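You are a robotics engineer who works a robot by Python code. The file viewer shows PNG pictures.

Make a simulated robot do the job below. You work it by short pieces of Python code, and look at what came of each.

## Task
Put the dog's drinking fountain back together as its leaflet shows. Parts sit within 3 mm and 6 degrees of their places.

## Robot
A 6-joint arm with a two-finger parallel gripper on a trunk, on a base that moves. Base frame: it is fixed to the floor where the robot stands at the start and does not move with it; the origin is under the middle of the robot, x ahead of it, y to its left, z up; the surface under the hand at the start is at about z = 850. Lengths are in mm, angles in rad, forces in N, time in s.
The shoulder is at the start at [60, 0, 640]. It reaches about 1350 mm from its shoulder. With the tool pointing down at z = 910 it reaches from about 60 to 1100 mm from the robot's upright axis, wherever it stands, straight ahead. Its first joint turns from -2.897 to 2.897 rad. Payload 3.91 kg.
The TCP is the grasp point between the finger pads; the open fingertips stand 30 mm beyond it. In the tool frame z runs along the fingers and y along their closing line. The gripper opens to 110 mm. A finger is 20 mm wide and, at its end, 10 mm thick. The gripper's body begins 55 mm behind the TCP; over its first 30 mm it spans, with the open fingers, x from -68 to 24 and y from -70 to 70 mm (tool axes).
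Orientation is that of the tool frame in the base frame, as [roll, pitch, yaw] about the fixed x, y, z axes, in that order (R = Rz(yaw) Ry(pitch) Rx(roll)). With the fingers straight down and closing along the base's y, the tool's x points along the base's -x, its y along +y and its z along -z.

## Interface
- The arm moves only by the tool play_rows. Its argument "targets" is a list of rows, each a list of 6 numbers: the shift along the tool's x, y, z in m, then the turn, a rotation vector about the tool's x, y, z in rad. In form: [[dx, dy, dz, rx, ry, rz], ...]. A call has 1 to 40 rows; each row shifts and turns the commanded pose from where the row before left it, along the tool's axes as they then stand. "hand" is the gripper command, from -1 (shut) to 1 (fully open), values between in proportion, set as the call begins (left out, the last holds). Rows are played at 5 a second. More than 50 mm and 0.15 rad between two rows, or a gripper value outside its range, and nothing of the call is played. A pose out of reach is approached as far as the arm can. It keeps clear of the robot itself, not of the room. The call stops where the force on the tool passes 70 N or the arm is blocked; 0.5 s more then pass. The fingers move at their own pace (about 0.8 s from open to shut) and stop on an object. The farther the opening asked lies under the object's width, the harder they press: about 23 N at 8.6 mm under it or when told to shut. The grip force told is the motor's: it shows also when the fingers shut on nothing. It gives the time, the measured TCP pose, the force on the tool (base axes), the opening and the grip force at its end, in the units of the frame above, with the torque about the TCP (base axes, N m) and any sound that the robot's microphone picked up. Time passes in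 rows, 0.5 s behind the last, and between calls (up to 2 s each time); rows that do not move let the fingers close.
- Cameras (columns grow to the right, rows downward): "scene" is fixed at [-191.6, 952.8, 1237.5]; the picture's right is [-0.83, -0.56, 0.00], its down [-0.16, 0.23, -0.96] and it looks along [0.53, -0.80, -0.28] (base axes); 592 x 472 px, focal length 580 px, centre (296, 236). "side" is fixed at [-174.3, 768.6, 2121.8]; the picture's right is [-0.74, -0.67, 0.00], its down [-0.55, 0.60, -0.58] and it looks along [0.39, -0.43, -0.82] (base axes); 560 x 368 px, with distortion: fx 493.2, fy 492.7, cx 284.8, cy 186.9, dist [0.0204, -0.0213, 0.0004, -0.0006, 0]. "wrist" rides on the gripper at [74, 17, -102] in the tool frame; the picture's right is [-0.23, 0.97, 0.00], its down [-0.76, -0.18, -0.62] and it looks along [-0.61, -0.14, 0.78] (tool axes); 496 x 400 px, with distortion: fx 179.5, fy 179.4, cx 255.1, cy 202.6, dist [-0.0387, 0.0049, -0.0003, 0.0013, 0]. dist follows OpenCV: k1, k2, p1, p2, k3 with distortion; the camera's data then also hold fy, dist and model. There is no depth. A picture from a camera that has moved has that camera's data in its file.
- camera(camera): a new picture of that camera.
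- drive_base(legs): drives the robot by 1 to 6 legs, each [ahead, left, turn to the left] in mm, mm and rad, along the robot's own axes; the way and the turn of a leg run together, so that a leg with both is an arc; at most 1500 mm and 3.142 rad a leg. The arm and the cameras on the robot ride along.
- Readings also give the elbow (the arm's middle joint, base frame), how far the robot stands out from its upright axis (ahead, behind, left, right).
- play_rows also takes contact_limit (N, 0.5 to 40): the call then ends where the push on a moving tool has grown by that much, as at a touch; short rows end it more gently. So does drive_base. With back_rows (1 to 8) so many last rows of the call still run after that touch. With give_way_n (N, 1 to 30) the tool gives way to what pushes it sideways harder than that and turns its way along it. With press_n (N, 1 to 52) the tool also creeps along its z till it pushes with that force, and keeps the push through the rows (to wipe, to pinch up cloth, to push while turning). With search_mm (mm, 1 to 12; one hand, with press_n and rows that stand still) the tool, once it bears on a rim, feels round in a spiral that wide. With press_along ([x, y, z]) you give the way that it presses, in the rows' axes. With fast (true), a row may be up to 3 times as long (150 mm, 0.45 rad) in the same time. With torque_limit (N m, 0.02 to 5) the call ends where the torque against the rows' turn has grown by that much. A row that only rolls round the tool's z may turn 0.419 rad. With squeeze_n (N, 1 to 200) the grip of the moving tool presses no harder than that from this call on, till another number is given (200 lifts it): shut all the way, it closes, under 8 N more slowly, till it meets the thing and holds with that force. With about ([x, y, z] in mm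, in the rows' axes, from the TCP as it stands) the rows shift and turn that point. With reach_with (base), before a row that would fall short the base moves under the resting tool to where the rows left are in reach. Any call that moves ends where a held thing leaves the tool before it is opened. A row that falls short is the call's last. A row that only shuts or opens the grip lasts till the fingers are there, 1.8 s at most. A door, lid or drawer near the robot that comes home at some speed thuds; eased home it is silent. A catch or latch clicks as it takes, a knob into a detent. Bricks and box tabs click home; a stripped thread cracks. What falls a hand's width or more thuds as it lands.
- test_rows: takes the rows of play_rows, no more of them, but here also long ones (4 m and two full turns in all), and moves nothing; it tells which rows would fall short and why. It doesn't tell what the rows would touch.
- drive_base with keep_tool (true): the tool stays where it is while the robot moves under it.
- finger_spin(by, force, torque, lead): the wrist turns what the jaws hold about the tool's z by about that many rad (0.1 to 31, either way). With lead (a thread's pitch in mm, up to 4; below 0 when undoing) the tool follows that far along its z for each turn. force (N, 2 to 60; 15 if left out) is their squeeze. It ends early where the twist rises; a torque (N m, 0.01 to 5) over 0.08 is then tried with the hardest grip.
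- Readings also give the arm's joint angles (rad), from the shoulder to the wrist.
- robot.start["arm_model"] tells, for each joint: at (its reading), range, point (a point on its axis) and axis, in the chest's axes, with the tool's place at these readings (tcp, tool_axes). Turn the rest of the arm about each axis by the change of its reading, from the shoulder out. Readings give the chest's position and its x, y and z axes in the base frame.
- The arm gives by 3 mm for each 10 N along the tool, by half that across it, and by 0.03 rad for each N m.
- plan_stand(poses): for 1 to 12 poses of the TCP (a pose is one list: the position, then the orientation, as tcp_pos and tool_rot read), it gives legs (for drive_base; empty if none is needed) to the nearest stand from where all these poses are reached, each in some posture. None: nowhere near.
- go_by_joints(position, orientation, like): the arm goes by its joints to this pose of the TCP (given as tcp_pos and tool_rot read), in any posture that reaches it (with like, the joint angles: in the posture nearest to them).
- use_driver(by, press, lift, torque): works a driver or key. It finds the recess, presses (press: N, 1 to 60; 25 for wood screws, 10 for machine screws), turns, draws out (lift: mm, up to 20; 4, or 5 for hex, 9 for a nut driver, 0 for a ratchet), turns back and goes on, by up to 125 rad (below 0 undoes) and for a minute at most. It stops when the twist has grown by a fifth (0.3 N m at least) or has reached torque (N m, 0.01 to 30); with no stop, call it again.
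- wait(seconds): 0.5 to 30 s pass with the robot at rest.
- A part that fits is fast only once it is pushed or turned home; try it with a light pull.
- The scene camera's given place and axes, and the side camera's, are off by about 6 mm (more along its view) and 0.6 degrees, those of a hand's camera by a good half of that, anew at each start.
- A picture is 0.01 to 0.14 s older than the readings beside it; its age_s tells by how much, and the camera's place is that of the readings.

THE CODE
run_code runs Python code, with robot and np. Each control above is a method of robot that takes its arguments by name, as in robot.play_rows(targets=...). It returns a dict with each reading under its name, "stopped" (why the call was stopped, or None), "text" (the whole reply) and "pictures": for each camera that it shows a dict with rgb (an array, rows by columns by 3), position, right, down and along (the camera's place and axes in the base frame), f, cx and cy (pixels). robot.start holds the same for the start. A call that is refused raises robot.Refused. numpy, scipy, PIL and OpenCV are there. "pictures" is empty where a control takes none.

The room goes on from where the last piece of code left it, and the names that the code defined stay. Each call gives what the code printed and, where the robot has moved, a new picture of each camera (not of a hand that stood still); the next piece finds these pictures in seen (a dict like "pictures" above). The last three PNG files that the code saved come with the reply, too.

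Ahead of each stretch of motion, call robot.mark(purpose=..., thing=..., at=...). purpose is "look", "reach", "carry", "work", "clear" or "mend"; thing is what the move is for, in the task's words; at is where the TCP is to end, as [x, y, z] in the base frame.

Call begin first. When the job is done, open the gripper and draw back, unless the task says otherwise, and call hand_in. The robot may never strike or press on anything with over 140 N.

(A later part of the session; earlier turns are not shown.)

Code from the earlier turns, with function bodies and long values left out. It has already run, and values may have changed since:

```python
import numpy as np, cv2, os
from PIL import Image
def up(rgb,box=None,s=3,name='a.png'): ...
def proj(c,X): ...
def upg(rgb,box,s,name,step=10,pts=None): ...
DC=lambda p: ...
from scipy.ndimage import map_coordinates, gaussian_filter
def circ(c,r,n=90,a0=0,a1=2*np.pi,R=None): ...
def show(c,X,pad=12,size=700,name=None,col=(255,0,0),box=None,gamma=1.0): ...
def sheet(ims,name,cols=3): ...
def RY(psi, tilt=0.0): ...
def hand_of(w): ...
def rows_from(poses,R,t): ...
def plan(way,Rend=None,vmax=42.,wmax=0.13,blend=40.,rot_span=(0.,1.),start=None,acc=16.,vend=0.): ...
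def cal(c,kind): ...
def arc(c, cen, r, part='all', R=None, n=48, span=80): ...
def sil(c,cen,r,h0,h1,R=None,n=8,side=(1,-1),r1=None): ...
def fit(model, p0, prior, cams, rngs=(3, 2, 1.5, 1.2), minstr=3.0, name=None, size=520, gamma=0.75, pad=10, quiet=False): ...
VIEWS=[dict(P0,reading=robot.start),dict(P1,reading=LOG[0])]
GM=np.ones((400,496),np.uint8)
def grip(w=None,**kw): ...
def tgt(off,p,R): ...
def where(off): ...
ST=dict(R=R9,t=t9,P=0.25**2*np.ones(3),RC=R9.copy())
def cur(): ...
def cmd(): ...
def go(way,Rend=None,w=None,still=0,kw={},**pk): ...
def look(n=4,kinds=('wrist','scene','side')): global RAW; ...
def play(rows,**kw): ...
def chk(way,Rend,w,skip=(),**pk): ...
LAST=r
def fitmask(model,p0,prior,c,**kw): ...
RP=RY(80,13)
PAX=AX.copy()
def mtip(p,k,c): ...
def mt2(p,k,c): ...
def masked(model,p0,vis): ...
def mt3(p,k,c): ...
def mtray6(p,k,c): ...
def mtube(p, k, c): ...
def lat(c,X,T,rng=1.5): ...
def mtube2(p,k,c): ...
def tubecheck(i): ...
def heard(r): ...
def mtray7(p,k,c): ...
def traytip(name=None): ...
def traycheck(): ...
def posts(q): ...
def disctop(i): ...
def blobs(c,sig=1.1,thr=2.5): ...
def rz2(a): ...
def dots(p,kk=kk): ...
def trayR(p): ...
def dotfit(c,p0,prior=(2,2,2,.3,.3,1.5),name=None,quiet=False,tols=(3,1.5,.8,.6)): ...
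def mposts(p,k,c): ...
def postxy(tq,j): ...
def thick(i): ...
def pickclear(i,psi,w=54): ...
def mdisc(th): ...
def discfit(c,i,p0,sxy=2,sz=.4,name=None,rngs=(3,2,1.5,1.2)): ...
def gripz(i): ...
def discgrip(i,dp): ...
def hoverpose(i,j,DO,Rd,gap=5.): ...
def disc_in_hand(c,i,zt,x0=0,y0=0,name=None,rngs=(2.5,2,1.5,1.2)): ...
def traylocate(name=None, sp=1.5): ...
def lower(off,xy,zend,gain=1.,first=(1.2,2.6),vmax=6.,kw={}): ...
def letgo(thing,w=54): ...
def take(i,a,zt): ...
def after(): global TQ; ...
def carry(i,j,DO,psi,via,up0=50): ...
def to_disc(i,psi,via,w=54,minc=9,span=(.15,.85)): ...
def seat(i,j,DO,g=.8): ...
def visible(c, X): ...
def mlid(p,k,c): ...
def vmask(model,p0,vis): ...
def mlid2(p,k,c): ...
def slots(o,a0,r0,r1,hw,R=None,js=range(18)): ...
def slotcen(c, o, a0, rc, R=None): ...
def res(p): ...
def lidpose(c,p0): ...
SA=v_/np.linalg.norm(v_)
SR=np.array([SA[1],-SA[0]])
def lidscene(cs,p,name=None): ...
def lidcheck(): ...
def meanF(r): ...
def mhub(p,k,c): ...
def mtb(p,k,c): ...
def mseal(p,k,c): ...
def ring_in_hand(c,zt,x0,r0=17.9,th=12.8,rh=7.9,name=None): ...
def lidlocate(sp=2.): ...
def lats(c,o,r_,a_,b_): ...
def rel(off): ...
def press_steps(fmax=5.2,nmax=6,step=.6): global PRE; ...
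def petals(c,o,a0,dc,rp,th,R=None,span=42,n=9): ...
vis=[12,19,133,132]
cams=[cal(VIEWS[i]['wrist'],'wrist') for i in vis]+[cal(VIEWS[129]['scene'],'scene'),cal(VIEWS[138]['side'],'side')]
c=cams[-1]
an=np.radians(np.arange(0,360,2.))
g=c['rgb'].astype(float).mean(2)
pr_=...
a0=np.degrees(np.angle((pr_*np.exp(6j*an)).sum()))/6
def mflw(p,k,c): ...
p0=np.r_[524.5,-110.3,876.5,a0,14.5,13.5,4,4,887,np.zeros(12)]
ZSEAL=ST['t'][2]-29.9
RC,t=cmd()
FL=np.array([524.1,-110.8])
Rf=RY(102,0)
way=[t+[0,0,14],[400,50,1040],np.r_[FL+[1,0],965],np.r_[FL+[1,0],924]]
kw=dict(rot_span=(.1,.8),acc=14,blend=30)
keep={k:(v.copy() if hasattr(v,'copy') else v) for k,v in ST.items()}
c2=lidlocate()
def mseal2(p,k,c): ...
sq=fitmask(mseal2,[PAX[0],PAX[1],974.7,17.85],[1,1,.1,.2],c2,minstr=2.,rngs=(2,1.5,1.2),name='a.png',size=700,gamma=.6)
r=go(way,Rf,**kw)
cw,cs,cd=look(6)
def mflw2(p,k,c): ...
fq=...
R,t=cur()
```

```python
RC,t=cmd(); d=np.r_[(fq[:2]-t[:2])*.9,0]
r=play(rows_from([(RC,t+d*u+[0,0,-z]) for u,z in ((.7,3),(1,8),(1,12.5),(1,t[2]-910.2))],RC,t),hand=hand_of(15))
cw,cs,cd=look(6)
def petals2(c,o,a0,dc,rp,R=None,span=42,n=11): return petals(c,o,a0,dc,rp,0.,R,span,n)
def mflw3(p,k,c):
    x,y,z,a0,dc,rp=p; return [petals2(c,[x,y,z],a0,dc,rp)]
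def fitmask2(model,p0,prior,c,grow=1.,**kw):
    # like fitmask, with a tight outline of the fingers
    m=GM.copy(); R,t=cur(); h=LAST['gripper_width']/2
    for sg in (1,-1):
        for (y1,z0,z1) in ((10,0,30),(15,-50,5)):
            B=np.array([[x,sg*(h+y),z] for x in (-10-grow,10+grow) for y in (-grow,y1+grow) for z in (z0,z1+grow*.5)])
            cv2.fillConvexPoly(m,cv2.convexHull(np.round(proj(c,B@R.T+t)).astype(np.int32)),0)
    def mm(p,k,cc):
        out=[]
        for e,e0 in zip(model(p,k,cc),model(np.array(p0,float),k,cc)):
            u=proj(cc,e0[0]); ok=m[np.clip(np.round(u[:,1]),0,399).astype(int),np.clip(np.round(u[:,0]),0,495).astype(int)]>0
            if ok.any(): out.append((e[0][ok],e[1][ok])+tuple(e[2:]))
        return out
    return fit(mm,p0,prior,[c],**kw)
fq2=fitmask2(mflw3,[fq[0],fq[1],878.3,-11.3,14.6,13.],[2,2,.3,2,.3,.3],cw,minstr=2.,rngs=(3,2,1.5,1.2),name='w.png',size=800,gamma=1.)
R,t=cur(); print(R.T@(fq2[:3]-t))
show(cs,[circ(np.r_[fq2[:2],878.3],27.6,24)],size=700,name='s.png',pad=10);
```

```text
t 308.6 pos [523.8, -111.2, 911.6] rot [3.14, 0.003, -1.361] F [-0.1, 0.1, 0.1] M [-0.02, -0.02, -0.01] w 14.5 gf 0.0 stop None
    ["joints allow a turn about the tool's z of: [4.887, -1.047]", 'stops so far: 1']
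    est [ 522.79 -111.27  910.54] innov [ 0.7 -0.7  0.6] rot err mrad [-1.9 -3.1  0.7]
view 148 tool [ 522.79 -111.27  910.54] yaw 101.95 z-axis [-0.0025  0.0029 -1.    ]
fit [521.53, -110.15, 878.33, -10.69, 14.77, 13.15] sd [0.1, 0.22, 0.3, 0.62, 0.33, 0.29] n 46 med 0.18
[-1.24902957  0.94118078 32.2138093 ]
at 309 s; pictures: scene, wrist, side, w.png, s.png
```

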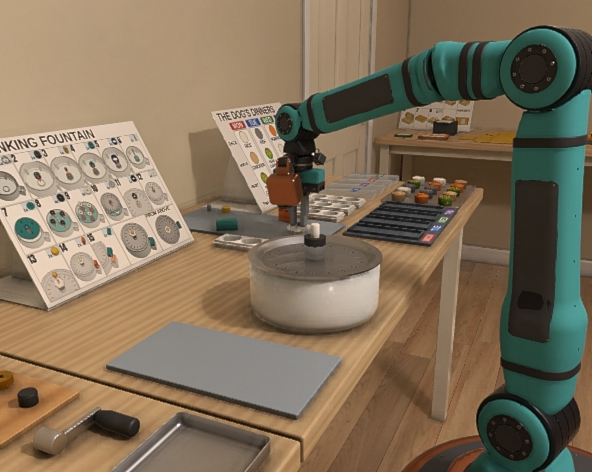

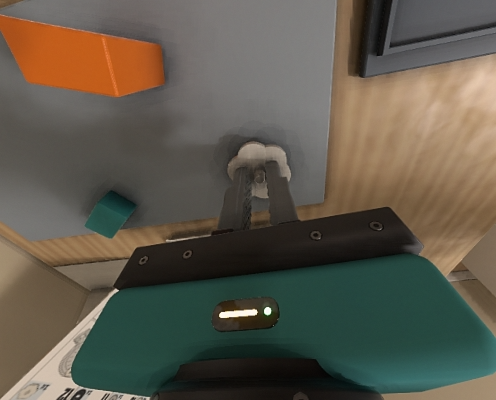

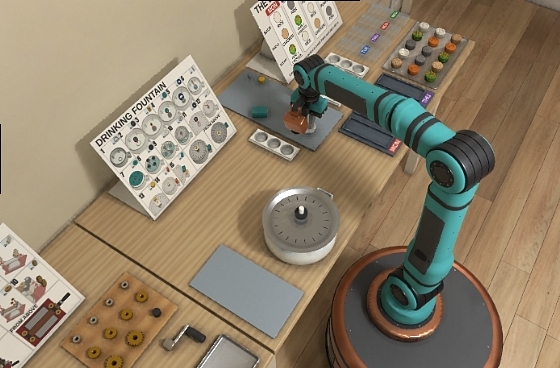

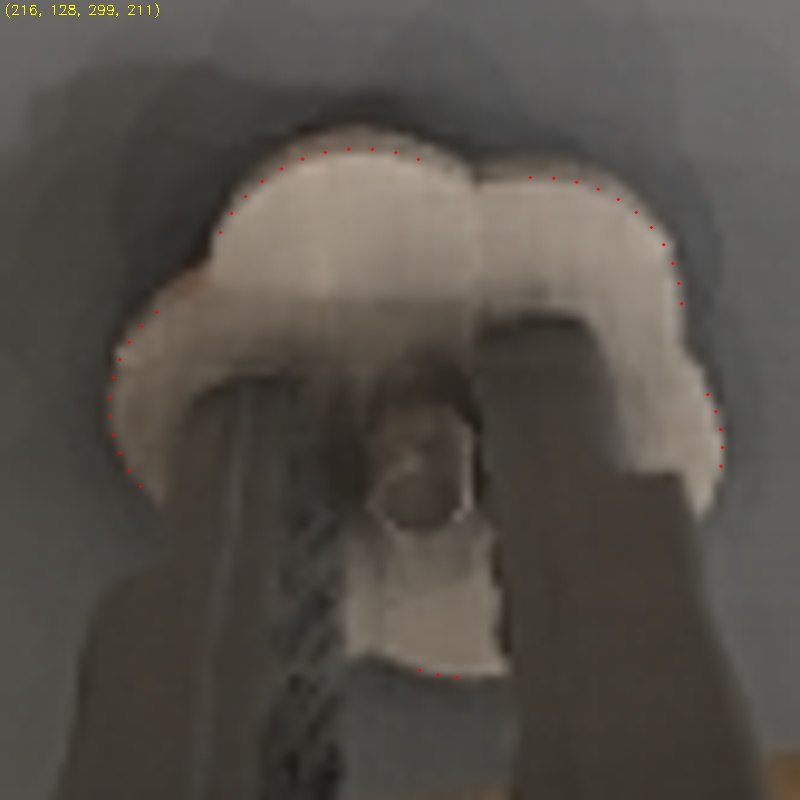

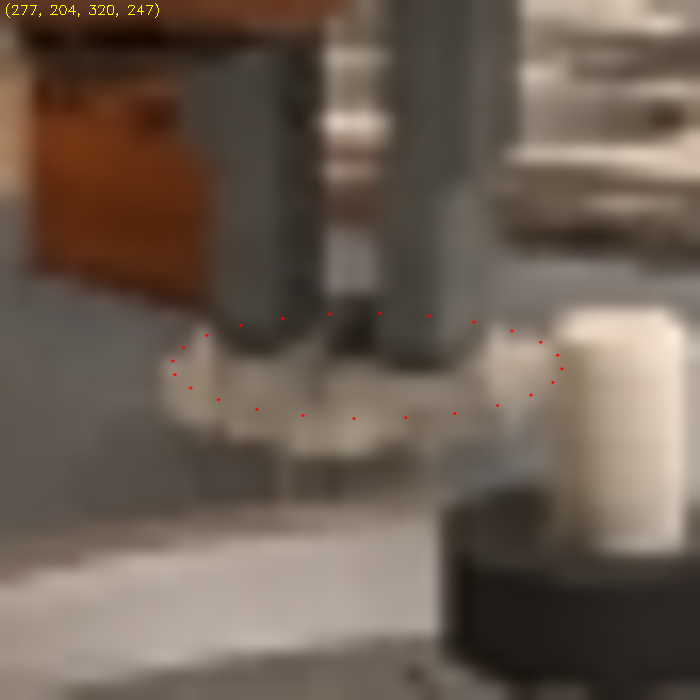

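```python
RC,t=cmd()
r=play(rows_from([(RC,t+RC@[-.3,.8,.6])],RC,t))
r=grip(squeeze_n=14)
cw,cs,cd=look(8)
fq3=fitmask2(mflw3,[fq2[0],fq2[1],878.3,-10.8,14.7,13.1],[2,2,.2,2,.3,.3],cw,minstr=2.,rngs=(3,2,1.5,1.2),name='w.png',size=800,gamma=1.)
R,t=cur(); print(R.T@(fq3[:3]-t))
```

```text
t 309.2 pos [522.7, -110.6, 908.3] rot [-3.141, 0.003, -1.361] F [0.3, -0.1, 0.2] M [-0.02, -0.01, -0.02] w 14.5 gf 0.5 stop None
    ["joints allow a turn about the tool's z of: [4.887, -1.047]", 'stops so far: 1']
    est [ 522.37 -111.59  909.42] innov [ 0.9 -0.9 -1.1] rot err mrad [-0.4 -1.9 -0.1]
t 310.2 pos [522.8, -110.6, 908.7] rot [-3.141, -0.002, -1.362] F [0.9, 0.8, -0.1] M [0.01, -0.02, -0.01] w 7.7 gf 17.7 stop None
    ['mean force: [-0.49, -0.08, 0.95]', "joints allow a turn about the tool's z of: [4.887, -1.047]", 'stops so far: 1']
    est [ 522.11 -111.5   909.52] innov [-0.8  0.3  0.3] rot err mrad [-0.5  2.8  0.5]
view 149 tool [ 522.11 -111.5   909.52] yaw 101.98 z-axis [-0.0004 -0.0003 -1.    ]
fit [521.93, -110.97, 878.29, -11.32, 14.55, 13.07] sd [0.09, 0.16, 0.2, 0.63, 0.26, 0.23] n 43 med 0.12
[-0.56168636  0.04785173 31.23280973]
at 310 s; pictures: scene, wrist, side, w.png
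```

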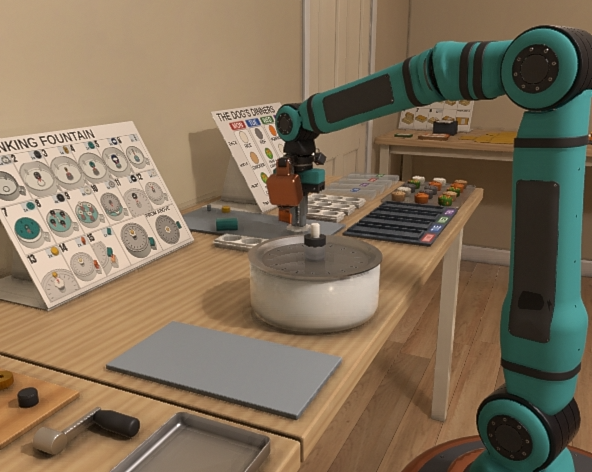

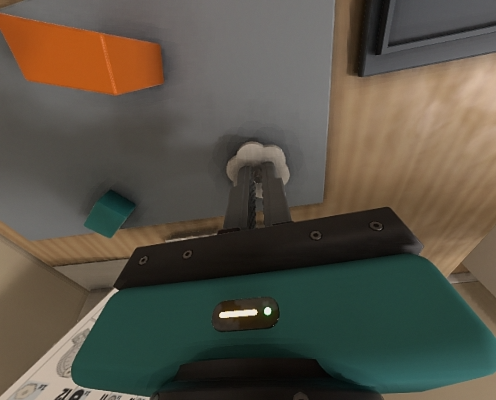

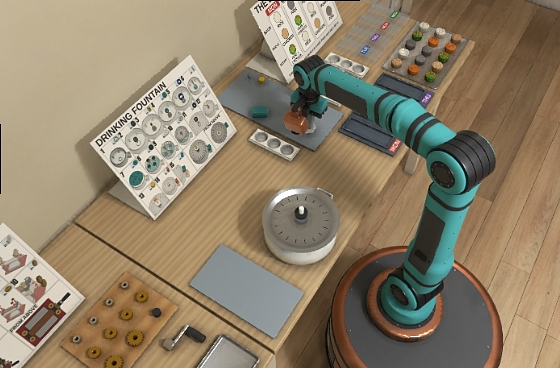

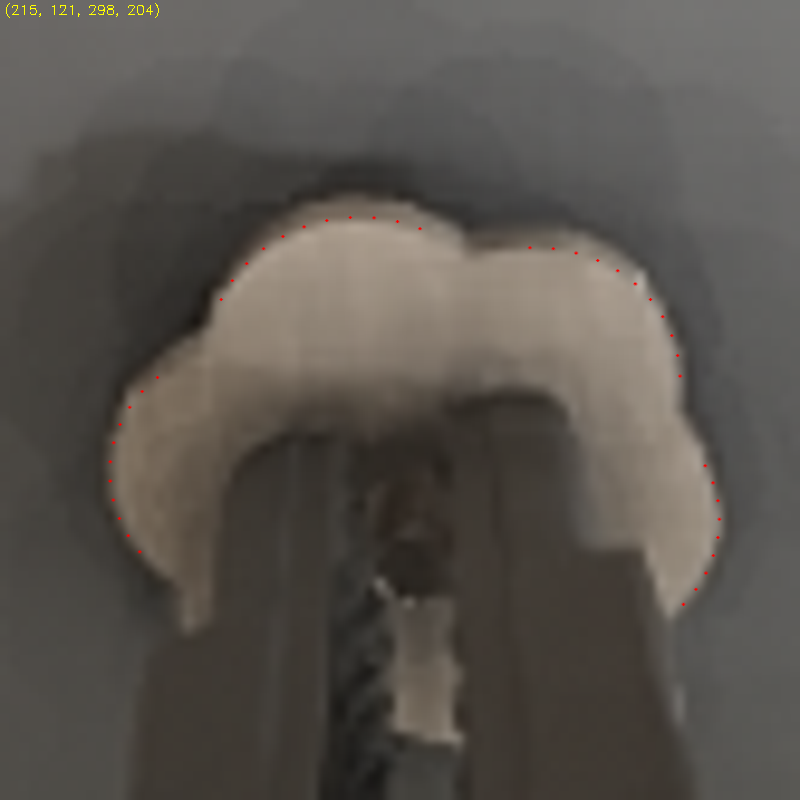

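```python
FO=np.array([-.6,0,53.1]); FT=np.array([-.6,0,31.2])
psi_f=102+(9.35-(-11.1))-60; Rp_=RY(psi_f,0); TAX=np.array(PAX[:2])+SR*(-.1)+SA*.25
hov=tgt(FO,[TAX[0]-.7,TAX[1]+.2,1001.5],Rp_); RC,t=cmd()
way=[t+[0,0,60],[420,20,1055],[300,175,1075],hov+[0,0,18],hov]; kw=dict(rot_span=(.15,.8),acc=12,blend=30,vmax=38)
chk(way,Rp_,8,skip=('sleeve',),**kw)
for R_,t_ in plan(way,Rp_,start=cmd(),**kw): print(np.round(t_),round(t_[2]-53),round(np.hypot(*(t_[:2]-PAX[:2]))))
robot.mark(purpose='carry',thing='flower',at=[float(hov[0]),float(hov[1]),1031])
r=go(way,Rp_,**kw); print(heard(r))
cw,cs,cd=look(8); HELD=48; c2=lidlocate(); print(rel(FO))
up(cw['rgb'],(190,100,330,220),8,'w.png'); show(cs,[circ(where(FO),11,24),circ(where(FT),27.6,36)],box=(290,185,344,255),size=810,name='s.png');
```

```text
16 rows; every row is in reach {'tube': (30, 'fing', [279, 207, 1055])}
[ 522. -111.  918.] 865 401
[ 522. -111.  938.] 885 401
[ 517. -105.  967.] 914 393
[499. -82. 989.] 936 363
[ 479.  -56. 1006.] 953 330
[ 459.  -30. 1023.] 970 297
[ 439.   -4. 1039.] 986 265
[ 418.   23. 1053.] 1000 230
[ 395.   52. 1059.] 1006 194
[ 373.   81. 1063.] 1010 157
[ 350.  110. 1067.] 1014 120
[ 328.  139. 1070.] 1017 84
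[ 305.  168. 1074.] 1021 47
[ 287.  194. 1073.] 1020 15
[ 279.  207. 1063.] 1010 1
[ 279.  207. 1055.] 1002 1
t 314.0 pos [278.9, 206.9, 1054.2] rot [3.137, 0.0, -2.054] F [0.2, 0.4, -0.3] M [0.02, -0.03, 0.01] w 7.7 gf 17.7 stop None
    ["joints allow a turn about the tool's z of: [3.491, -2.443]", 'stops so far: 1']
    est [ 278.85  207.29 1054.25] innov [ 0.1  0.3 -0.4] rot err mrad [-4.3  0.4  2.7]
[]
view 150 tool [ 278.85  207.29 1054.25] yaw 62.3 z-axis [-0.004   0.0017 -1.    ]
on lid [ 279.91  207.22 1054.56] shift [ 1.06 -0.08  0.31] rot [ 0.3  3.2 -1.2] n 12 med 0.046
[  -0.65    0.08 1001.46]
at 314 s; pictures: scene, wrist, side, w.png, s.png
```

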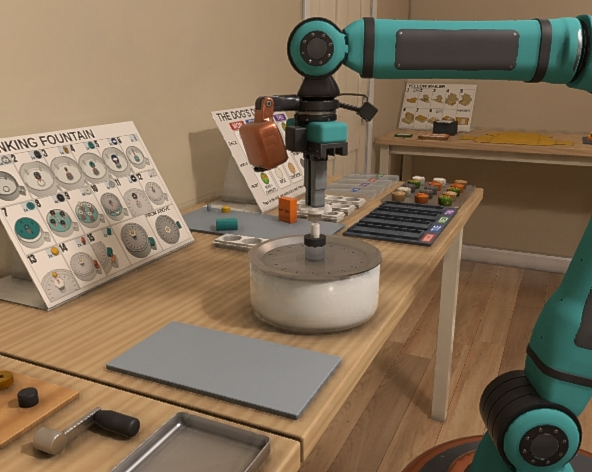

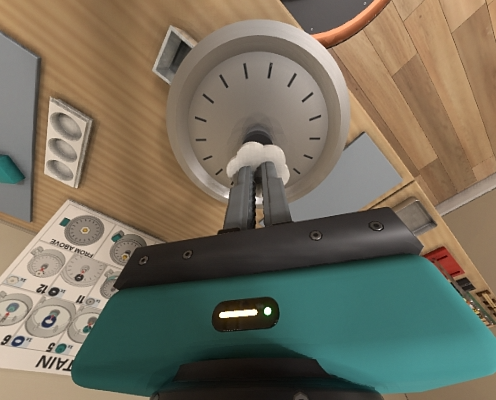

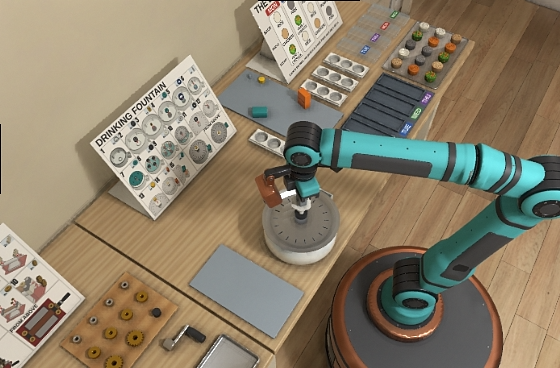

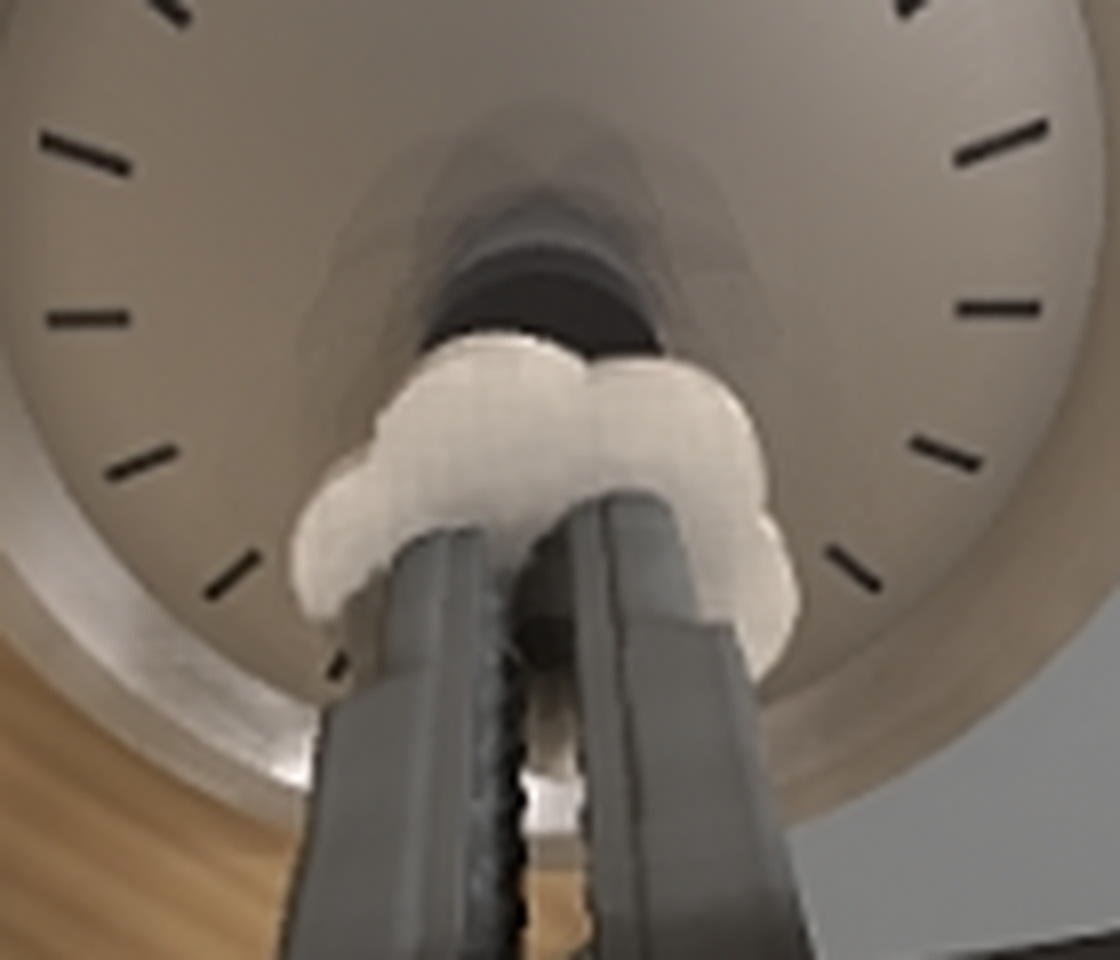

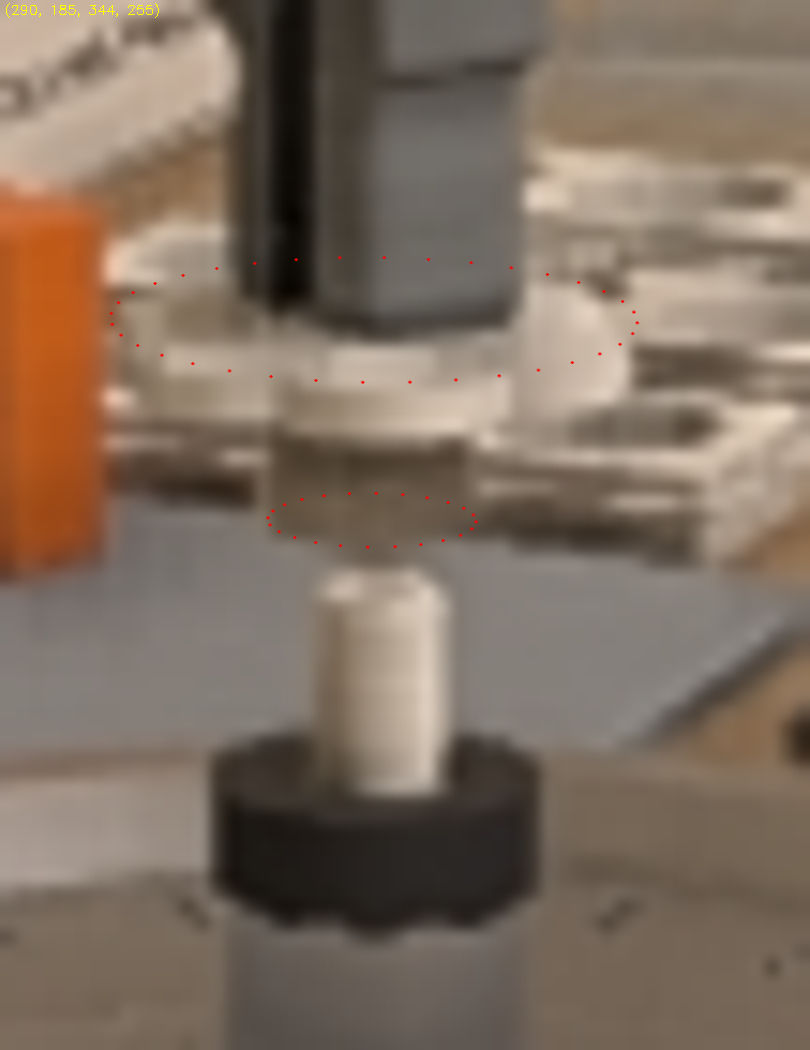

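```python
r=lower(FO,TAX,997.3,gain=.85,first=(1.2,2.4))
cs=look(8); lidlocate(); print(rel(FO))
import inspect
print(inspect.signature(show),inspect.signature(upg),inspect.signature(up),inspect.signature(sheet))
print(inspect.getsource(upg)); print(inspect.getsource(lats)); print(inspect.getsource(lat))
```

```text
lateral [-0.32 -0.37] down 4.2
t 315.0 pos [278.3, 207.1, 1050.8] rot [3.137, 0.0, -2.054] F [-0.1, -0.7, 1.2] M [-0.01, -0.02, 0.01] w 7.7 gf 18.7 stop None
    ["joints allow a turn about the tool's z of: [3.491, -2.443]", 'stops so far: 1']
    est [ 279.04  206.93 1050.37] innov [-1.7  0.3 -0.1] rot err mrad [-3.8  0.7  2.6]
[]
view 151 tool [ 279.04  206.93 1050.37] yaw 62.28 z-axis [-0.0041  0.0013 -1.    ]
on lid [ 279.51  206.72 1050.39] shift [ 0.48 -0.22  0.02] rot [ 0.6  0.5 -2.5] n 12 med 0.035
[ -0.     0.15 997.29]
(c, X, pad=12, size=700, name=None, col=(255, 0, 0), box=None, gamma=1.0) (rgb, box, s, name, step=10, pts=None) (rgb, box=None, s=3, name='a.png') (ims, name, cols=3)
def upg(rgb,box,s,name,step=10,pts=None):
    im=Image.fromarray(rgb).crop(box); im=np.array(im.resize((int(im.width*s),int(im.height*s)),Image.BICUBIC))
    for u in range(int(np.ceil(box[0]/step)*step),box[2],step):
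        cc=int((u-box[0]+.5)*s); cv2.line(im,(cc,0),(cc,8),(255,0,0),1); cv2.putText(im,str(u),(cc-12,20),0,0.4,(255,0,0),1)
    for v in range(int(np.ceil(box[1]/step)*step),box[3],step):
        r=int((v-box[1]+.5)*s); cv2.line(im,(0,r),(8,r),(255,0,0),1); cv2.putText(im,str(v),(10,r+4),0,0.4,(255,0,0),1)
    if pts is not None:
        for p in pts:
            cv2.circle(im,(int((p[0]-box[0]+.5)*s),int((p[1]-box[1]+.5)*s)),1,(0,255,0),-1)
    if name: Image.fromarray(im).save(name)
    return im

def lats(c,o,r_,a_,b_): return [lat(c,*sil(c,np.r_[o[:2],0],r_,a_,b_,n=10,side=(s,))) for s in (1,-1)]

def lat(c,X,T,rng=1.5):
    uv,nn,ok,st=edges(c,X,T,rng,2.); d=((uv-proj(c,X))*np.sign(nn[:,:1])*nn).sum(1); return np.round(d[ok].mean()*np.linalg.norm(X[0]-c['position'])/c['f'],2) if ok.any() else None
at 315 s; pictures: scene, wrist, side
```

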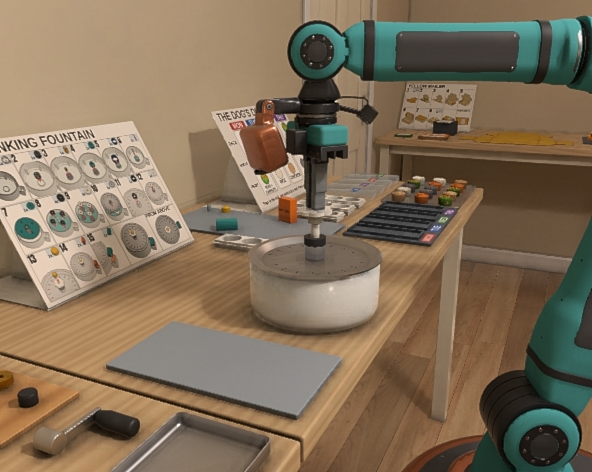

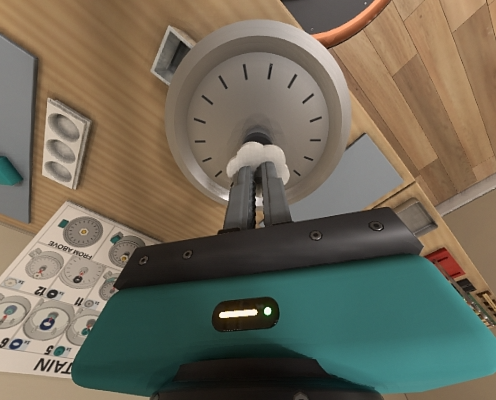

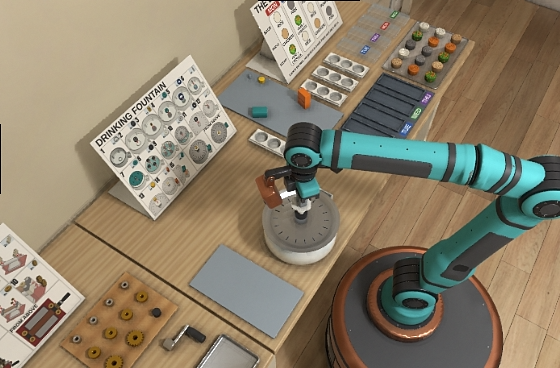

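```python
sc=cs[1]
e=where(FO)
X=np.vstack([circ(np.r_[e[:2],e[2]],11)[0] if isinstance(circ(np.r_[e[:2],e[2]],11),tuple) else circ(np.r_[e[:2],e[2]],11)])
p=proj(sc,np.array([np.r_[PAX[:2],994.7]]))[0]; print(p)
box=(int(p[0]-22),int(p[1]-30),int(p[0]+22),int(p[1]+32))
upg(sc['rgb'],box,14,'a.png',step=5)
print(lats(sc,e,11,998,1006), lats(sc,PAX,6.5,982,993))
```

```text
[314.6692452  223.29214775]
[np.float64(0.52), np.float64(0.22)] [np.float64(0.69), np.float64(0.06)]
at 315 s; pictures: a.png
```

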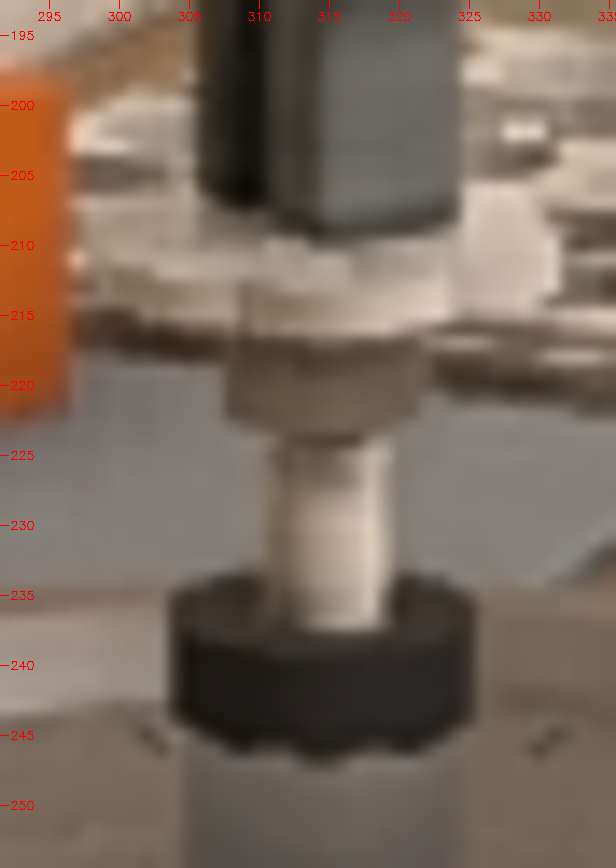

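```python
r=lower(FO,TAX,985.,gain=.5,first=(1.2,2.6),vmax=3.,kw=dict(hand=-1.,squeeze_n=3))
cs=look(8); lidlocate(); print(rel(FO))
sc=cs[1]; upg(sc['rgb'],box,14,'a.png',step=5)
```

```text
lateral [ 0.07 -0.02] down 12.3
t 316.5 pos [279.2, 208.0, 1038.7] rot [3.137, 0.0, -2.054] F [-0.5, 0.2, -0.5] M [0.01, 0.01, -0.01] w 7.7 gf 18.2 stop None
    ["joints allow a turn about the tool's z of: [3.491, -2.443]", 'stops so far: 1']
    est [ 279.14  206.96 1038.28] innov [-1.2  0.7  0.5] rot err mrad [-3.   0.4  2.2]
[]
view 152 tool [ 279.14  206.96 1038.28] yaw 62.31 z-axis [-0.0032  0.0011 -1.    ]
on lid [ 279.94  206.68 1038.28] shift [ 0.8  -0.28 -0.  ] rot [ 0.1  0.1 -2.2] n 12 med 0.036
[ -0.35   0.44 985.18]
at 316 s; pictures: scene, wrist, side, a.png
```

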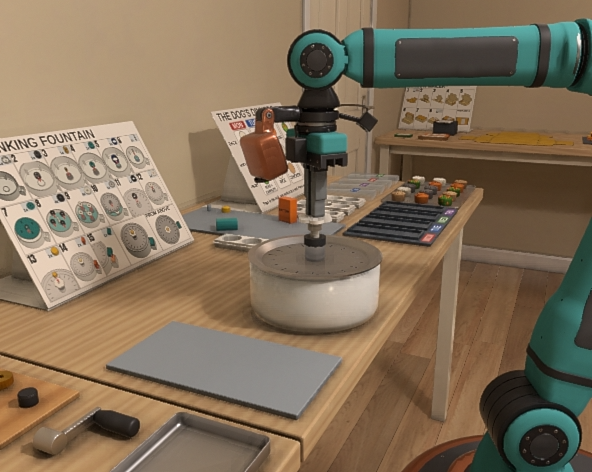

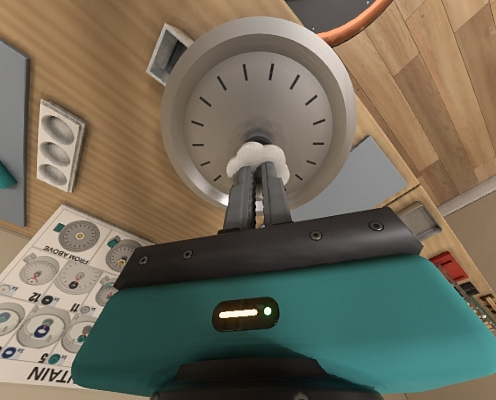

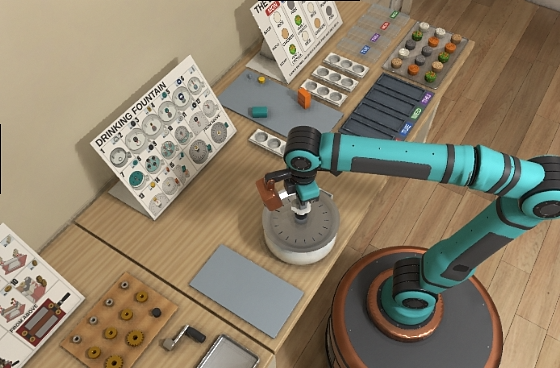

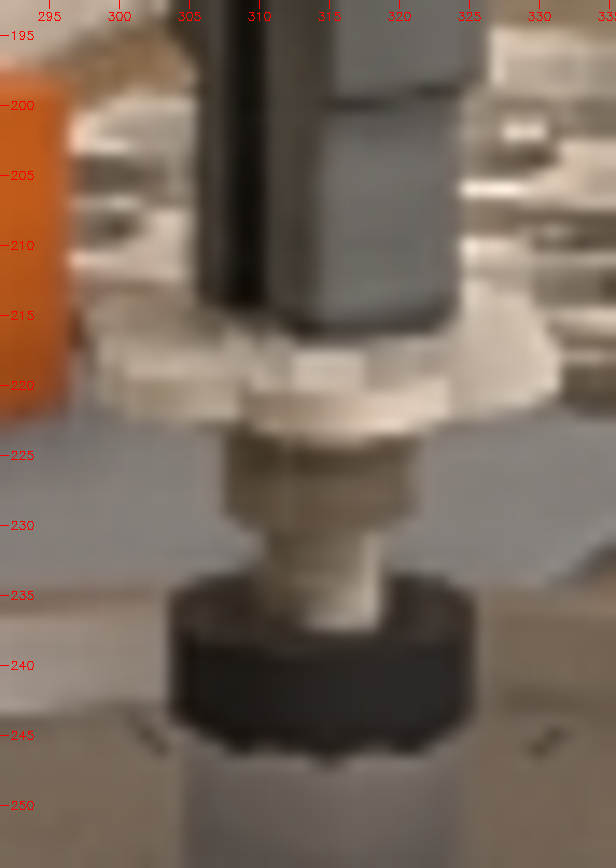

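```python
r=grip(13,squeeze_n=200); print(heard(r))
cs=look(8); lidlocate(); print(rel(FO))
sc=cs[1]; upg(sc['rgb'],box,14,'a.png',step=5)
```

```text
t 317.2 pos [278.9, 208.2, 1038.6] rot [3.141, 0.005, -2.054] F [0.0, 0.2, -0.2] M [0.0, 0.0, 0.01] w 13.0 gf 0.0 stop None
    ['mean force: [0.04, -0.15, -0.09]', "joints allow a turn about the tool's z of: [3.491, -2.443]", 'stops so far: 1']
    est [ 279.81  206.76 1038.35] innov [-1.5  0.9  0.8] rot err mrad [ 0.1 -5.   2.9]
[]
view 153 tool [ 279.81  206.76 1038.35] yaw 62.24 z-axis [-0.0011  0.0033 -1.    ]
on lid [ 279.92  207.11 1038.42] shift [0.11 0.36 0.07] rot [ 0.6 -0.2 -1.5] n 12 med 0.032
[ -0.75   0.03 985.32]
at 317 s; pictures: scene, wrist, side, a.png
```

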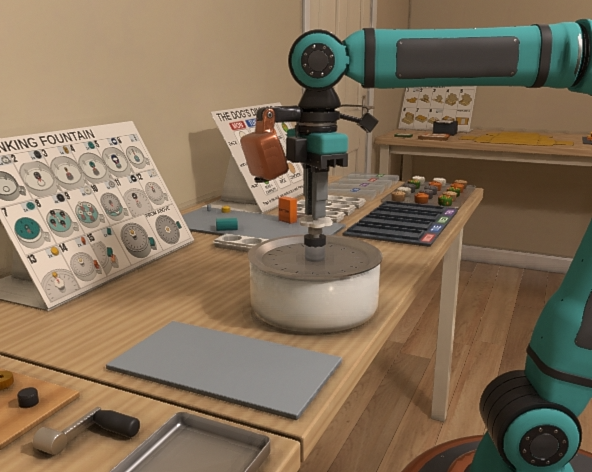

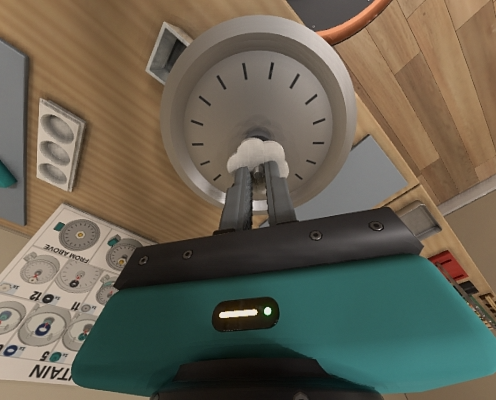

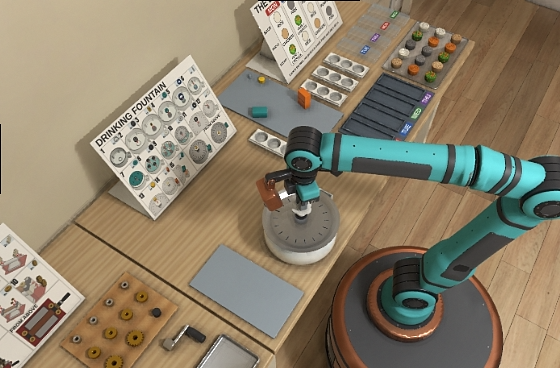

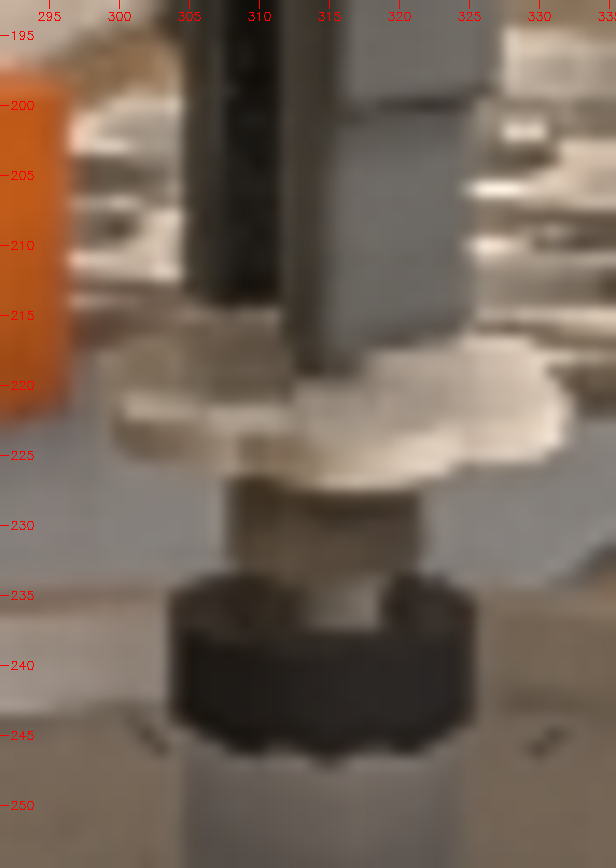

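```python
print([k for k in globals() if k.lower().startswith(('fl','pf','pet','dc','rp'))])
wr=cal(VIEWS[-1]['wrist'],'wrist'); wp=cal(VIEWS[-2]['wrist'],'wrist')
a=upg(wp['rgb'],(220,122,298,200),8,None); b=upg(wr['rgb'],(220,122,298,200),8,None)
Image.fromarray(np.hstack([a,b])).save('a.png')
for k in ['FL','FLW','pf','PF']:
    if k in globals(): print(k,globals()[k])
```

```text
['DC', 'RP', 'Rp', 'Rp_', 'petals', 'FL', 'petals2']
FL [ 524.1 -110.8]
at 317 s; pictures: a.png
```

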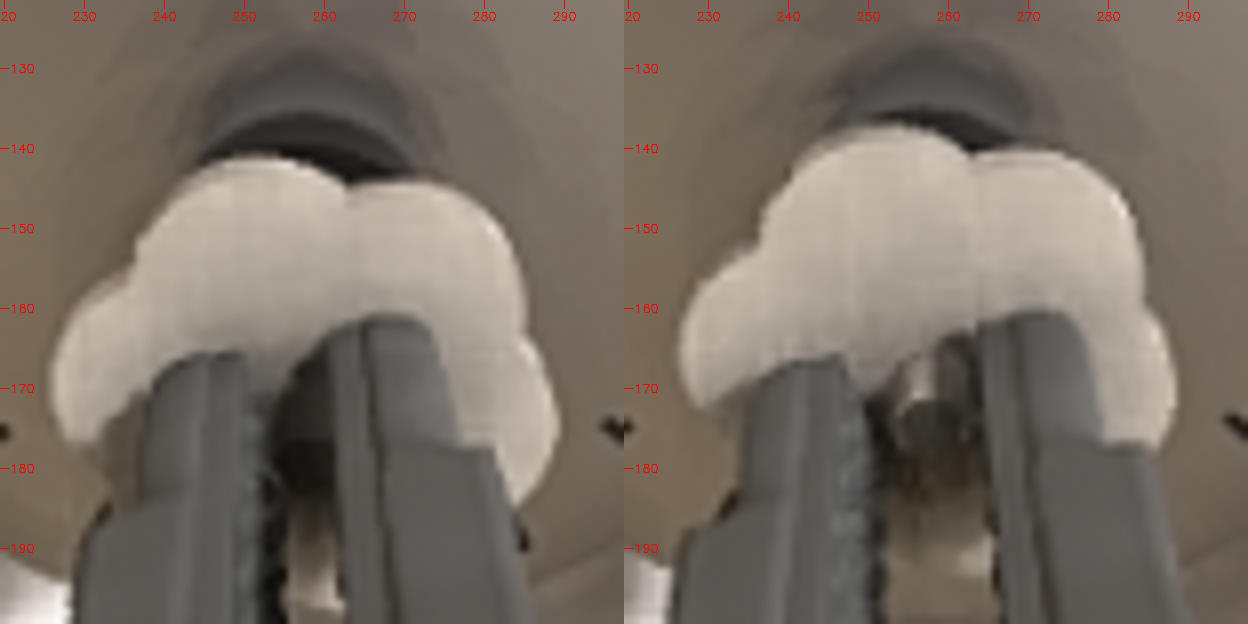

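```python
print(DC,RP); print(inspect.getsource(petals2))
from scipy.spatial.transform import Rotation as Rot_
def flmodel(p,k,c):
    R=Rot_.from_rotvec(np.radians([p[4],p[5],0])).as_matrix(); o=np.array(p[:3])
    if k==0:
        X,T=petals(c,o,p[3],DC,RP,5.,R)
        u=proj(c,X); 
        return [(X,T)]
    return [sil(c,o,11,-19,-13,R,n=6), arc(c,o-22*R[:,2],11,'near',R,n=24,span=70)]
for vi,z0 in ((152,1007.1),(153,1001.6)):
    w_=cal(VIEWS[vi]['wrist'],'wrist'); s_=cal(VIEWS[vi]['scene'],'scene')
    p0=[PAX[0],PAX[1],z0,9.35,0,0]
    def mm(p,k,c,w_=w_,p0=p0):
        out=flmodel(p,k,c)
        if k==0:
            u=proj(c,flmodel(np.array(p0),k,c)[0][0]); ok=(u[:,1]<172)&~((u[:,0]>232)&(u[:,0]<283)&(u[:,1]>158))
            out=[(out[0][0][ok],out[0][1][ok])]
        return out
    pf=fit(mm,p0,[1,1,3,8,2,2],[w_,s_],name=f'f{vi}.png',size=600)
    print((pf[:2]-PAX[:2])@SR,(pf[:2]-PAX[:2])@SA)
```

```text
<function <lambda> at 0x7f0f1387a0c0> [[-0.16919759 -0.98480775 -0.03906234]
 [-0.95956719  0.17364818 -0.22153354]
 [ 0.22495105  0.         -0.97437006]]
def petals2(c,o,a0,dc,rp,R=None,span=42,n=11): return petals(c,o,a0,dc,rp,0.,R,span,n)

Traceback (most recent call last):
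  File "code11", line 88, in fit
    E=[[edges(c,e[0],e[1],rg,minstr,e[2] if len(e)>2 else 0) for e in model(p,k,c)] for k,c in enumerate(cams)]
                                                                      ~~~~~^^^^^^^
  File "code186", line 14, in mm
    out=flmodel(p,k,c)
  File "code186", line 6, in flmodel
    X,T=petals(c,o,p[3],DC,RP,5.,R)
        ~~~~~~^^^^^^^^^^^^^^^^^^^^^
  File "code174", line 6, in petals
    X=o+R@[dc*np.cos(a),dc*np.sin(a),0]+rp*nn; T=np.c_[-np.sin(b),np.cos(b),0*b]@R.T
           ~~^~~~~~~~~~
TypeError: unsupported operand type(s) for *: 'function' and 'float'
at 317 s; pictures: none, as the robot has not moved
```

```python
def flmodel(p,k,c):
    R=Rot_.from_rotvec(np.radians([p[4],p[5],0])).as_matrix(); o=np.array(p[:3])
    if k==0: return [petals(c,o,p[3],p[6],p[7],5.,R)]
    return [sil(c,o,11,-19,-13,R,n=6), arc(c,o-22*R[:,2],11,'near',R,n=24,span=60)]
def flfit(vi,z0,sz=[1,1,3,8,2,2,1,1],d0=(16.5,11.1),name=None):
    w_=cal(VIEWS[vi]['wrist'],'wrist'); s_=cal(VIEWS[vi]['scene'],'scene')
    p0=[PAX[0],PAX[1],z0,9.35,0,0,*d0]
    def mm(p,k,c):
        out=flmodel(p,k,c)
        if k==0:
            u=proj(c,flmodel(np.array(p0),k,c)[0][0]); ok=(u[:,1]<170)&~((u[:,0]>234)&(u[:,0]<282)&(u[:,1]>158))
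            out=[(out[0][0][ok],out[0][1][ok])]
        return out
    pf=fit(mm,p0,sz,[w_,s_],name=name,size=600)
    print('right/along',np.round([(pf[:2]-PAX[:2])@SR,(pf[:2]-PAX[:2])@SA],2)); return pf
pa=flfit(152,1007.1,[.3,.3,.3,8,.2,.2,3,3],name='f152.png')
pb=flfit(153,1001.6,[1,1,3,8,2,2,.02,.02],d0=pa[6:8],name='f153.png')
```

```text
fit [279.87, 207.55, 1007.36, 8.61, 0.01, -0.02, 15.31, 12.25] sd [0.11, 0.13, 0.21, 0.57, 0.2, 0.2, 0.62, 0.58] n 55 med 0.09
right/along [-0.36  0.18]
fit [279.11, 207.35, 1001.58, 8.54, -0.43, -1.57, 15.31, 12.25] sd [0.12, 0.13, 0.28, 0.75, 1.51, 1.28, 0.02, 0.02] n 58 med 0.11
right/along [ 0.38 -0.06]
at 317 s; pictures: f152.png, f153.png
```

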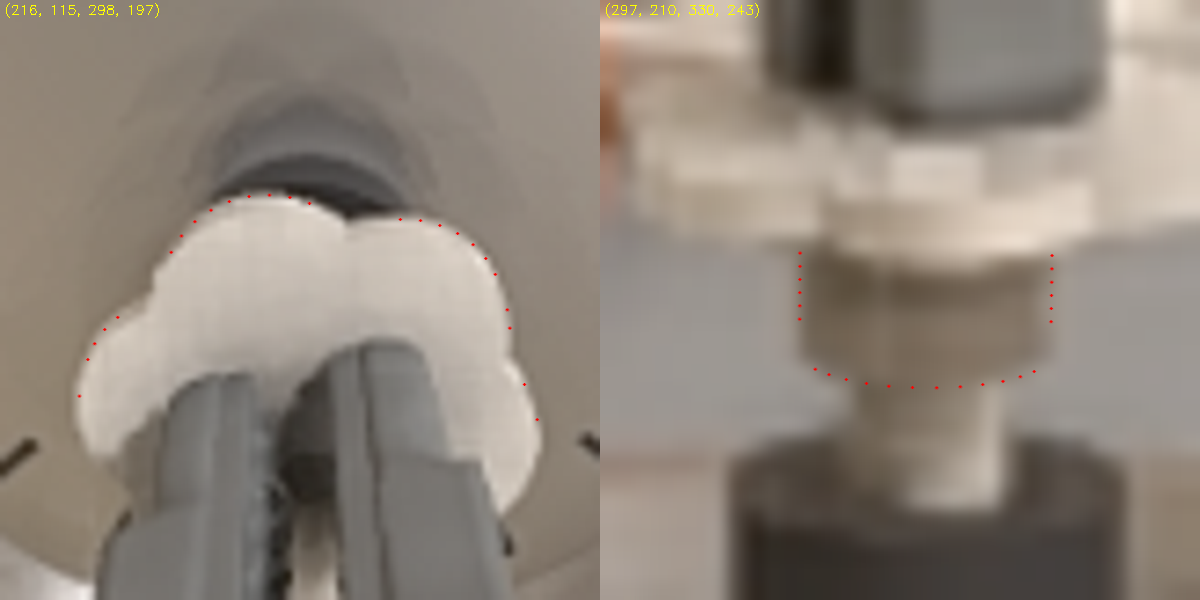

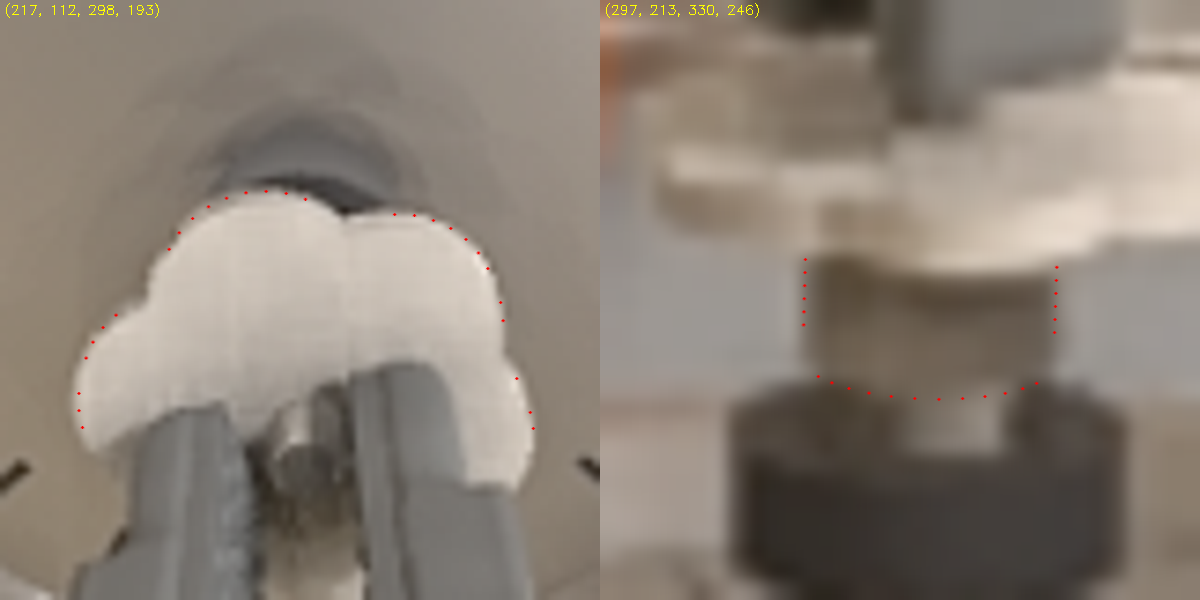

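```python
robot.mark(purpose='work',thing='white flower',at=[279.7,207.3,1030.])
RC,t=cmd(); print(t)
dz=t[2]-1031.9
d=np.r_[SR*.35,0]
r=play(rows_from([(RC,t+d*.7+[0,0,-dz*.45]),(RC,t+d+[0,0,-dz*.85]),(RC,t+d+[0,0,-dz])],RC,t)+[[0.]*6]*3); print(heard(r),meanF(r))
PRE=0
r=press_steps(fmax=5.2,nmax=5,step=.6)
```

```text
[ 279.91606945  207.11466347 1038.41925053]
t 318.5 pos [279.1, 206.8, 1033.5] rot [3.141, 0.005, -2.054] F [0.7, -0.5, 4.6] M [-0.04, -0.01, -0.01] w 13.0 gf 0.0 stop None
    ['mean force: [0.33, 0.29, 3.06]', "joints allow a turn about the tool's z of: [3.491, -2.443]", 'heard: snap', 'stops so far: 1']
    est [ 279.29  206.93 1032.51] innov [-1.   0.   1.8] rot err mrad [-0.1 -4.3  2.1]
    loaded: z 1033.68
['heard: snap'] [0.33 0.29 3.06]
end ['heard: snap'] [0.33 0.29 3.06]
at 319 s; pictures: scene, wrist, side
```

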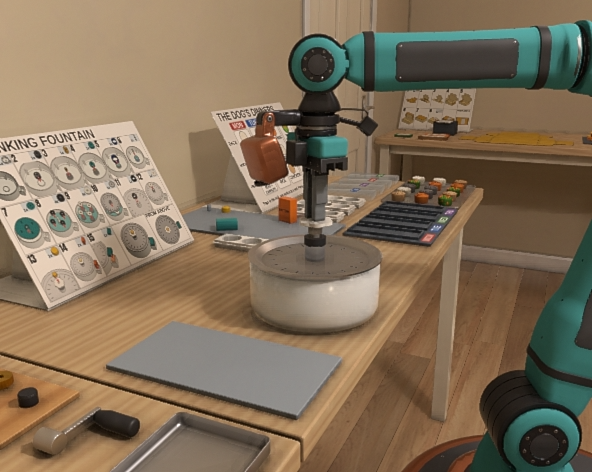

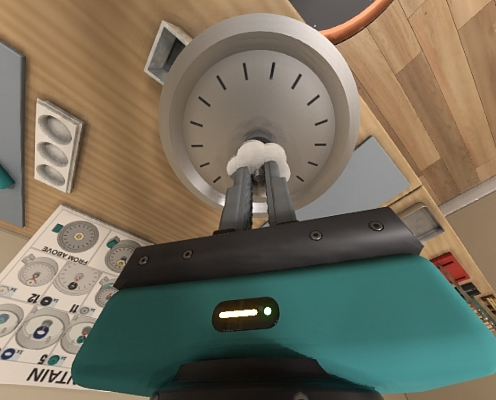

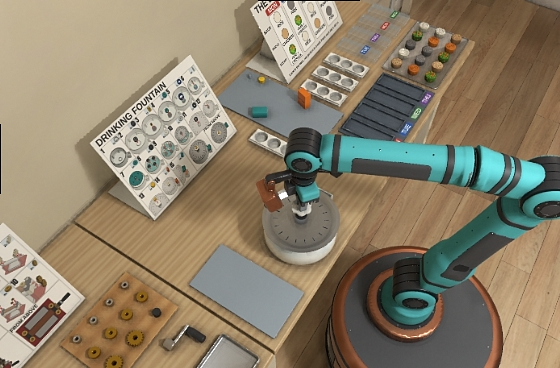

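```python
cs=look(8); lidlocate(); print(LAST['text'])
pb=flfit(len(VIEWS)-1,1001.6,[1,1,3,8,2,2,.02,.02],d0=pa[6:8],name='f154.png')
sc=cs[1]; _=upg(sc['rgb'],box,14,'a.png',step=5)
```

```text
view 154 tool [ 279.29  206.93 1033.68] yaw 62.31 z-axis [ 0.0015  0.0041 -1.    ]
on lid [ 280.42  206.77 1032.71] shift [ 1.13 -0.15 -0.97] rot [ 0.   0.6 -2.5] n 12 med 0.035
time: 318.5
tcp_pos: [279.1, 206.8, 1033.5]
tool_rot: [3.141, 0.005, -2.054]
ft_force: [0.7, -0.5, 4.6]
mean force: [0.33, 0.29, 3.06]
moment: [-0.04, -0.01, -0.01]
gripper_width: 13.0
gripper_force: 0.0
joint angles: [-0.578, -0.37, 0.0, 1.97, 0.002, 1.536, -0.51]
elbow: [-183.2, -93.4, 1210.2]
joints allow a turn about the tool's z of: [3.491, -2.443]
robot x, y, heading: [-99.7, 1.0, 0.002]
stands out: [460.0, 305.0, 327.0, 305.0]
chest position: [-37.4, 0.6, 638.8]
chest axes: [[1.0, 0.0, -0.0011], [0.0, 1.0, -0.0001], [0.0011, 0.0001, 1.0]]
heard: snap
stops so far: 1
fit [279.22, 207.15, 1001.39, 9.21, 1.93, -0.57, 15.3, 12.25] sd [0.11, 0.12, 0.27, 0.71, 1.77, 1.26, 0.02, 0.02] n 55 med 0.1
right/along [0.4  0.17]
at 319 s; pictures: f154.png, a.png
```

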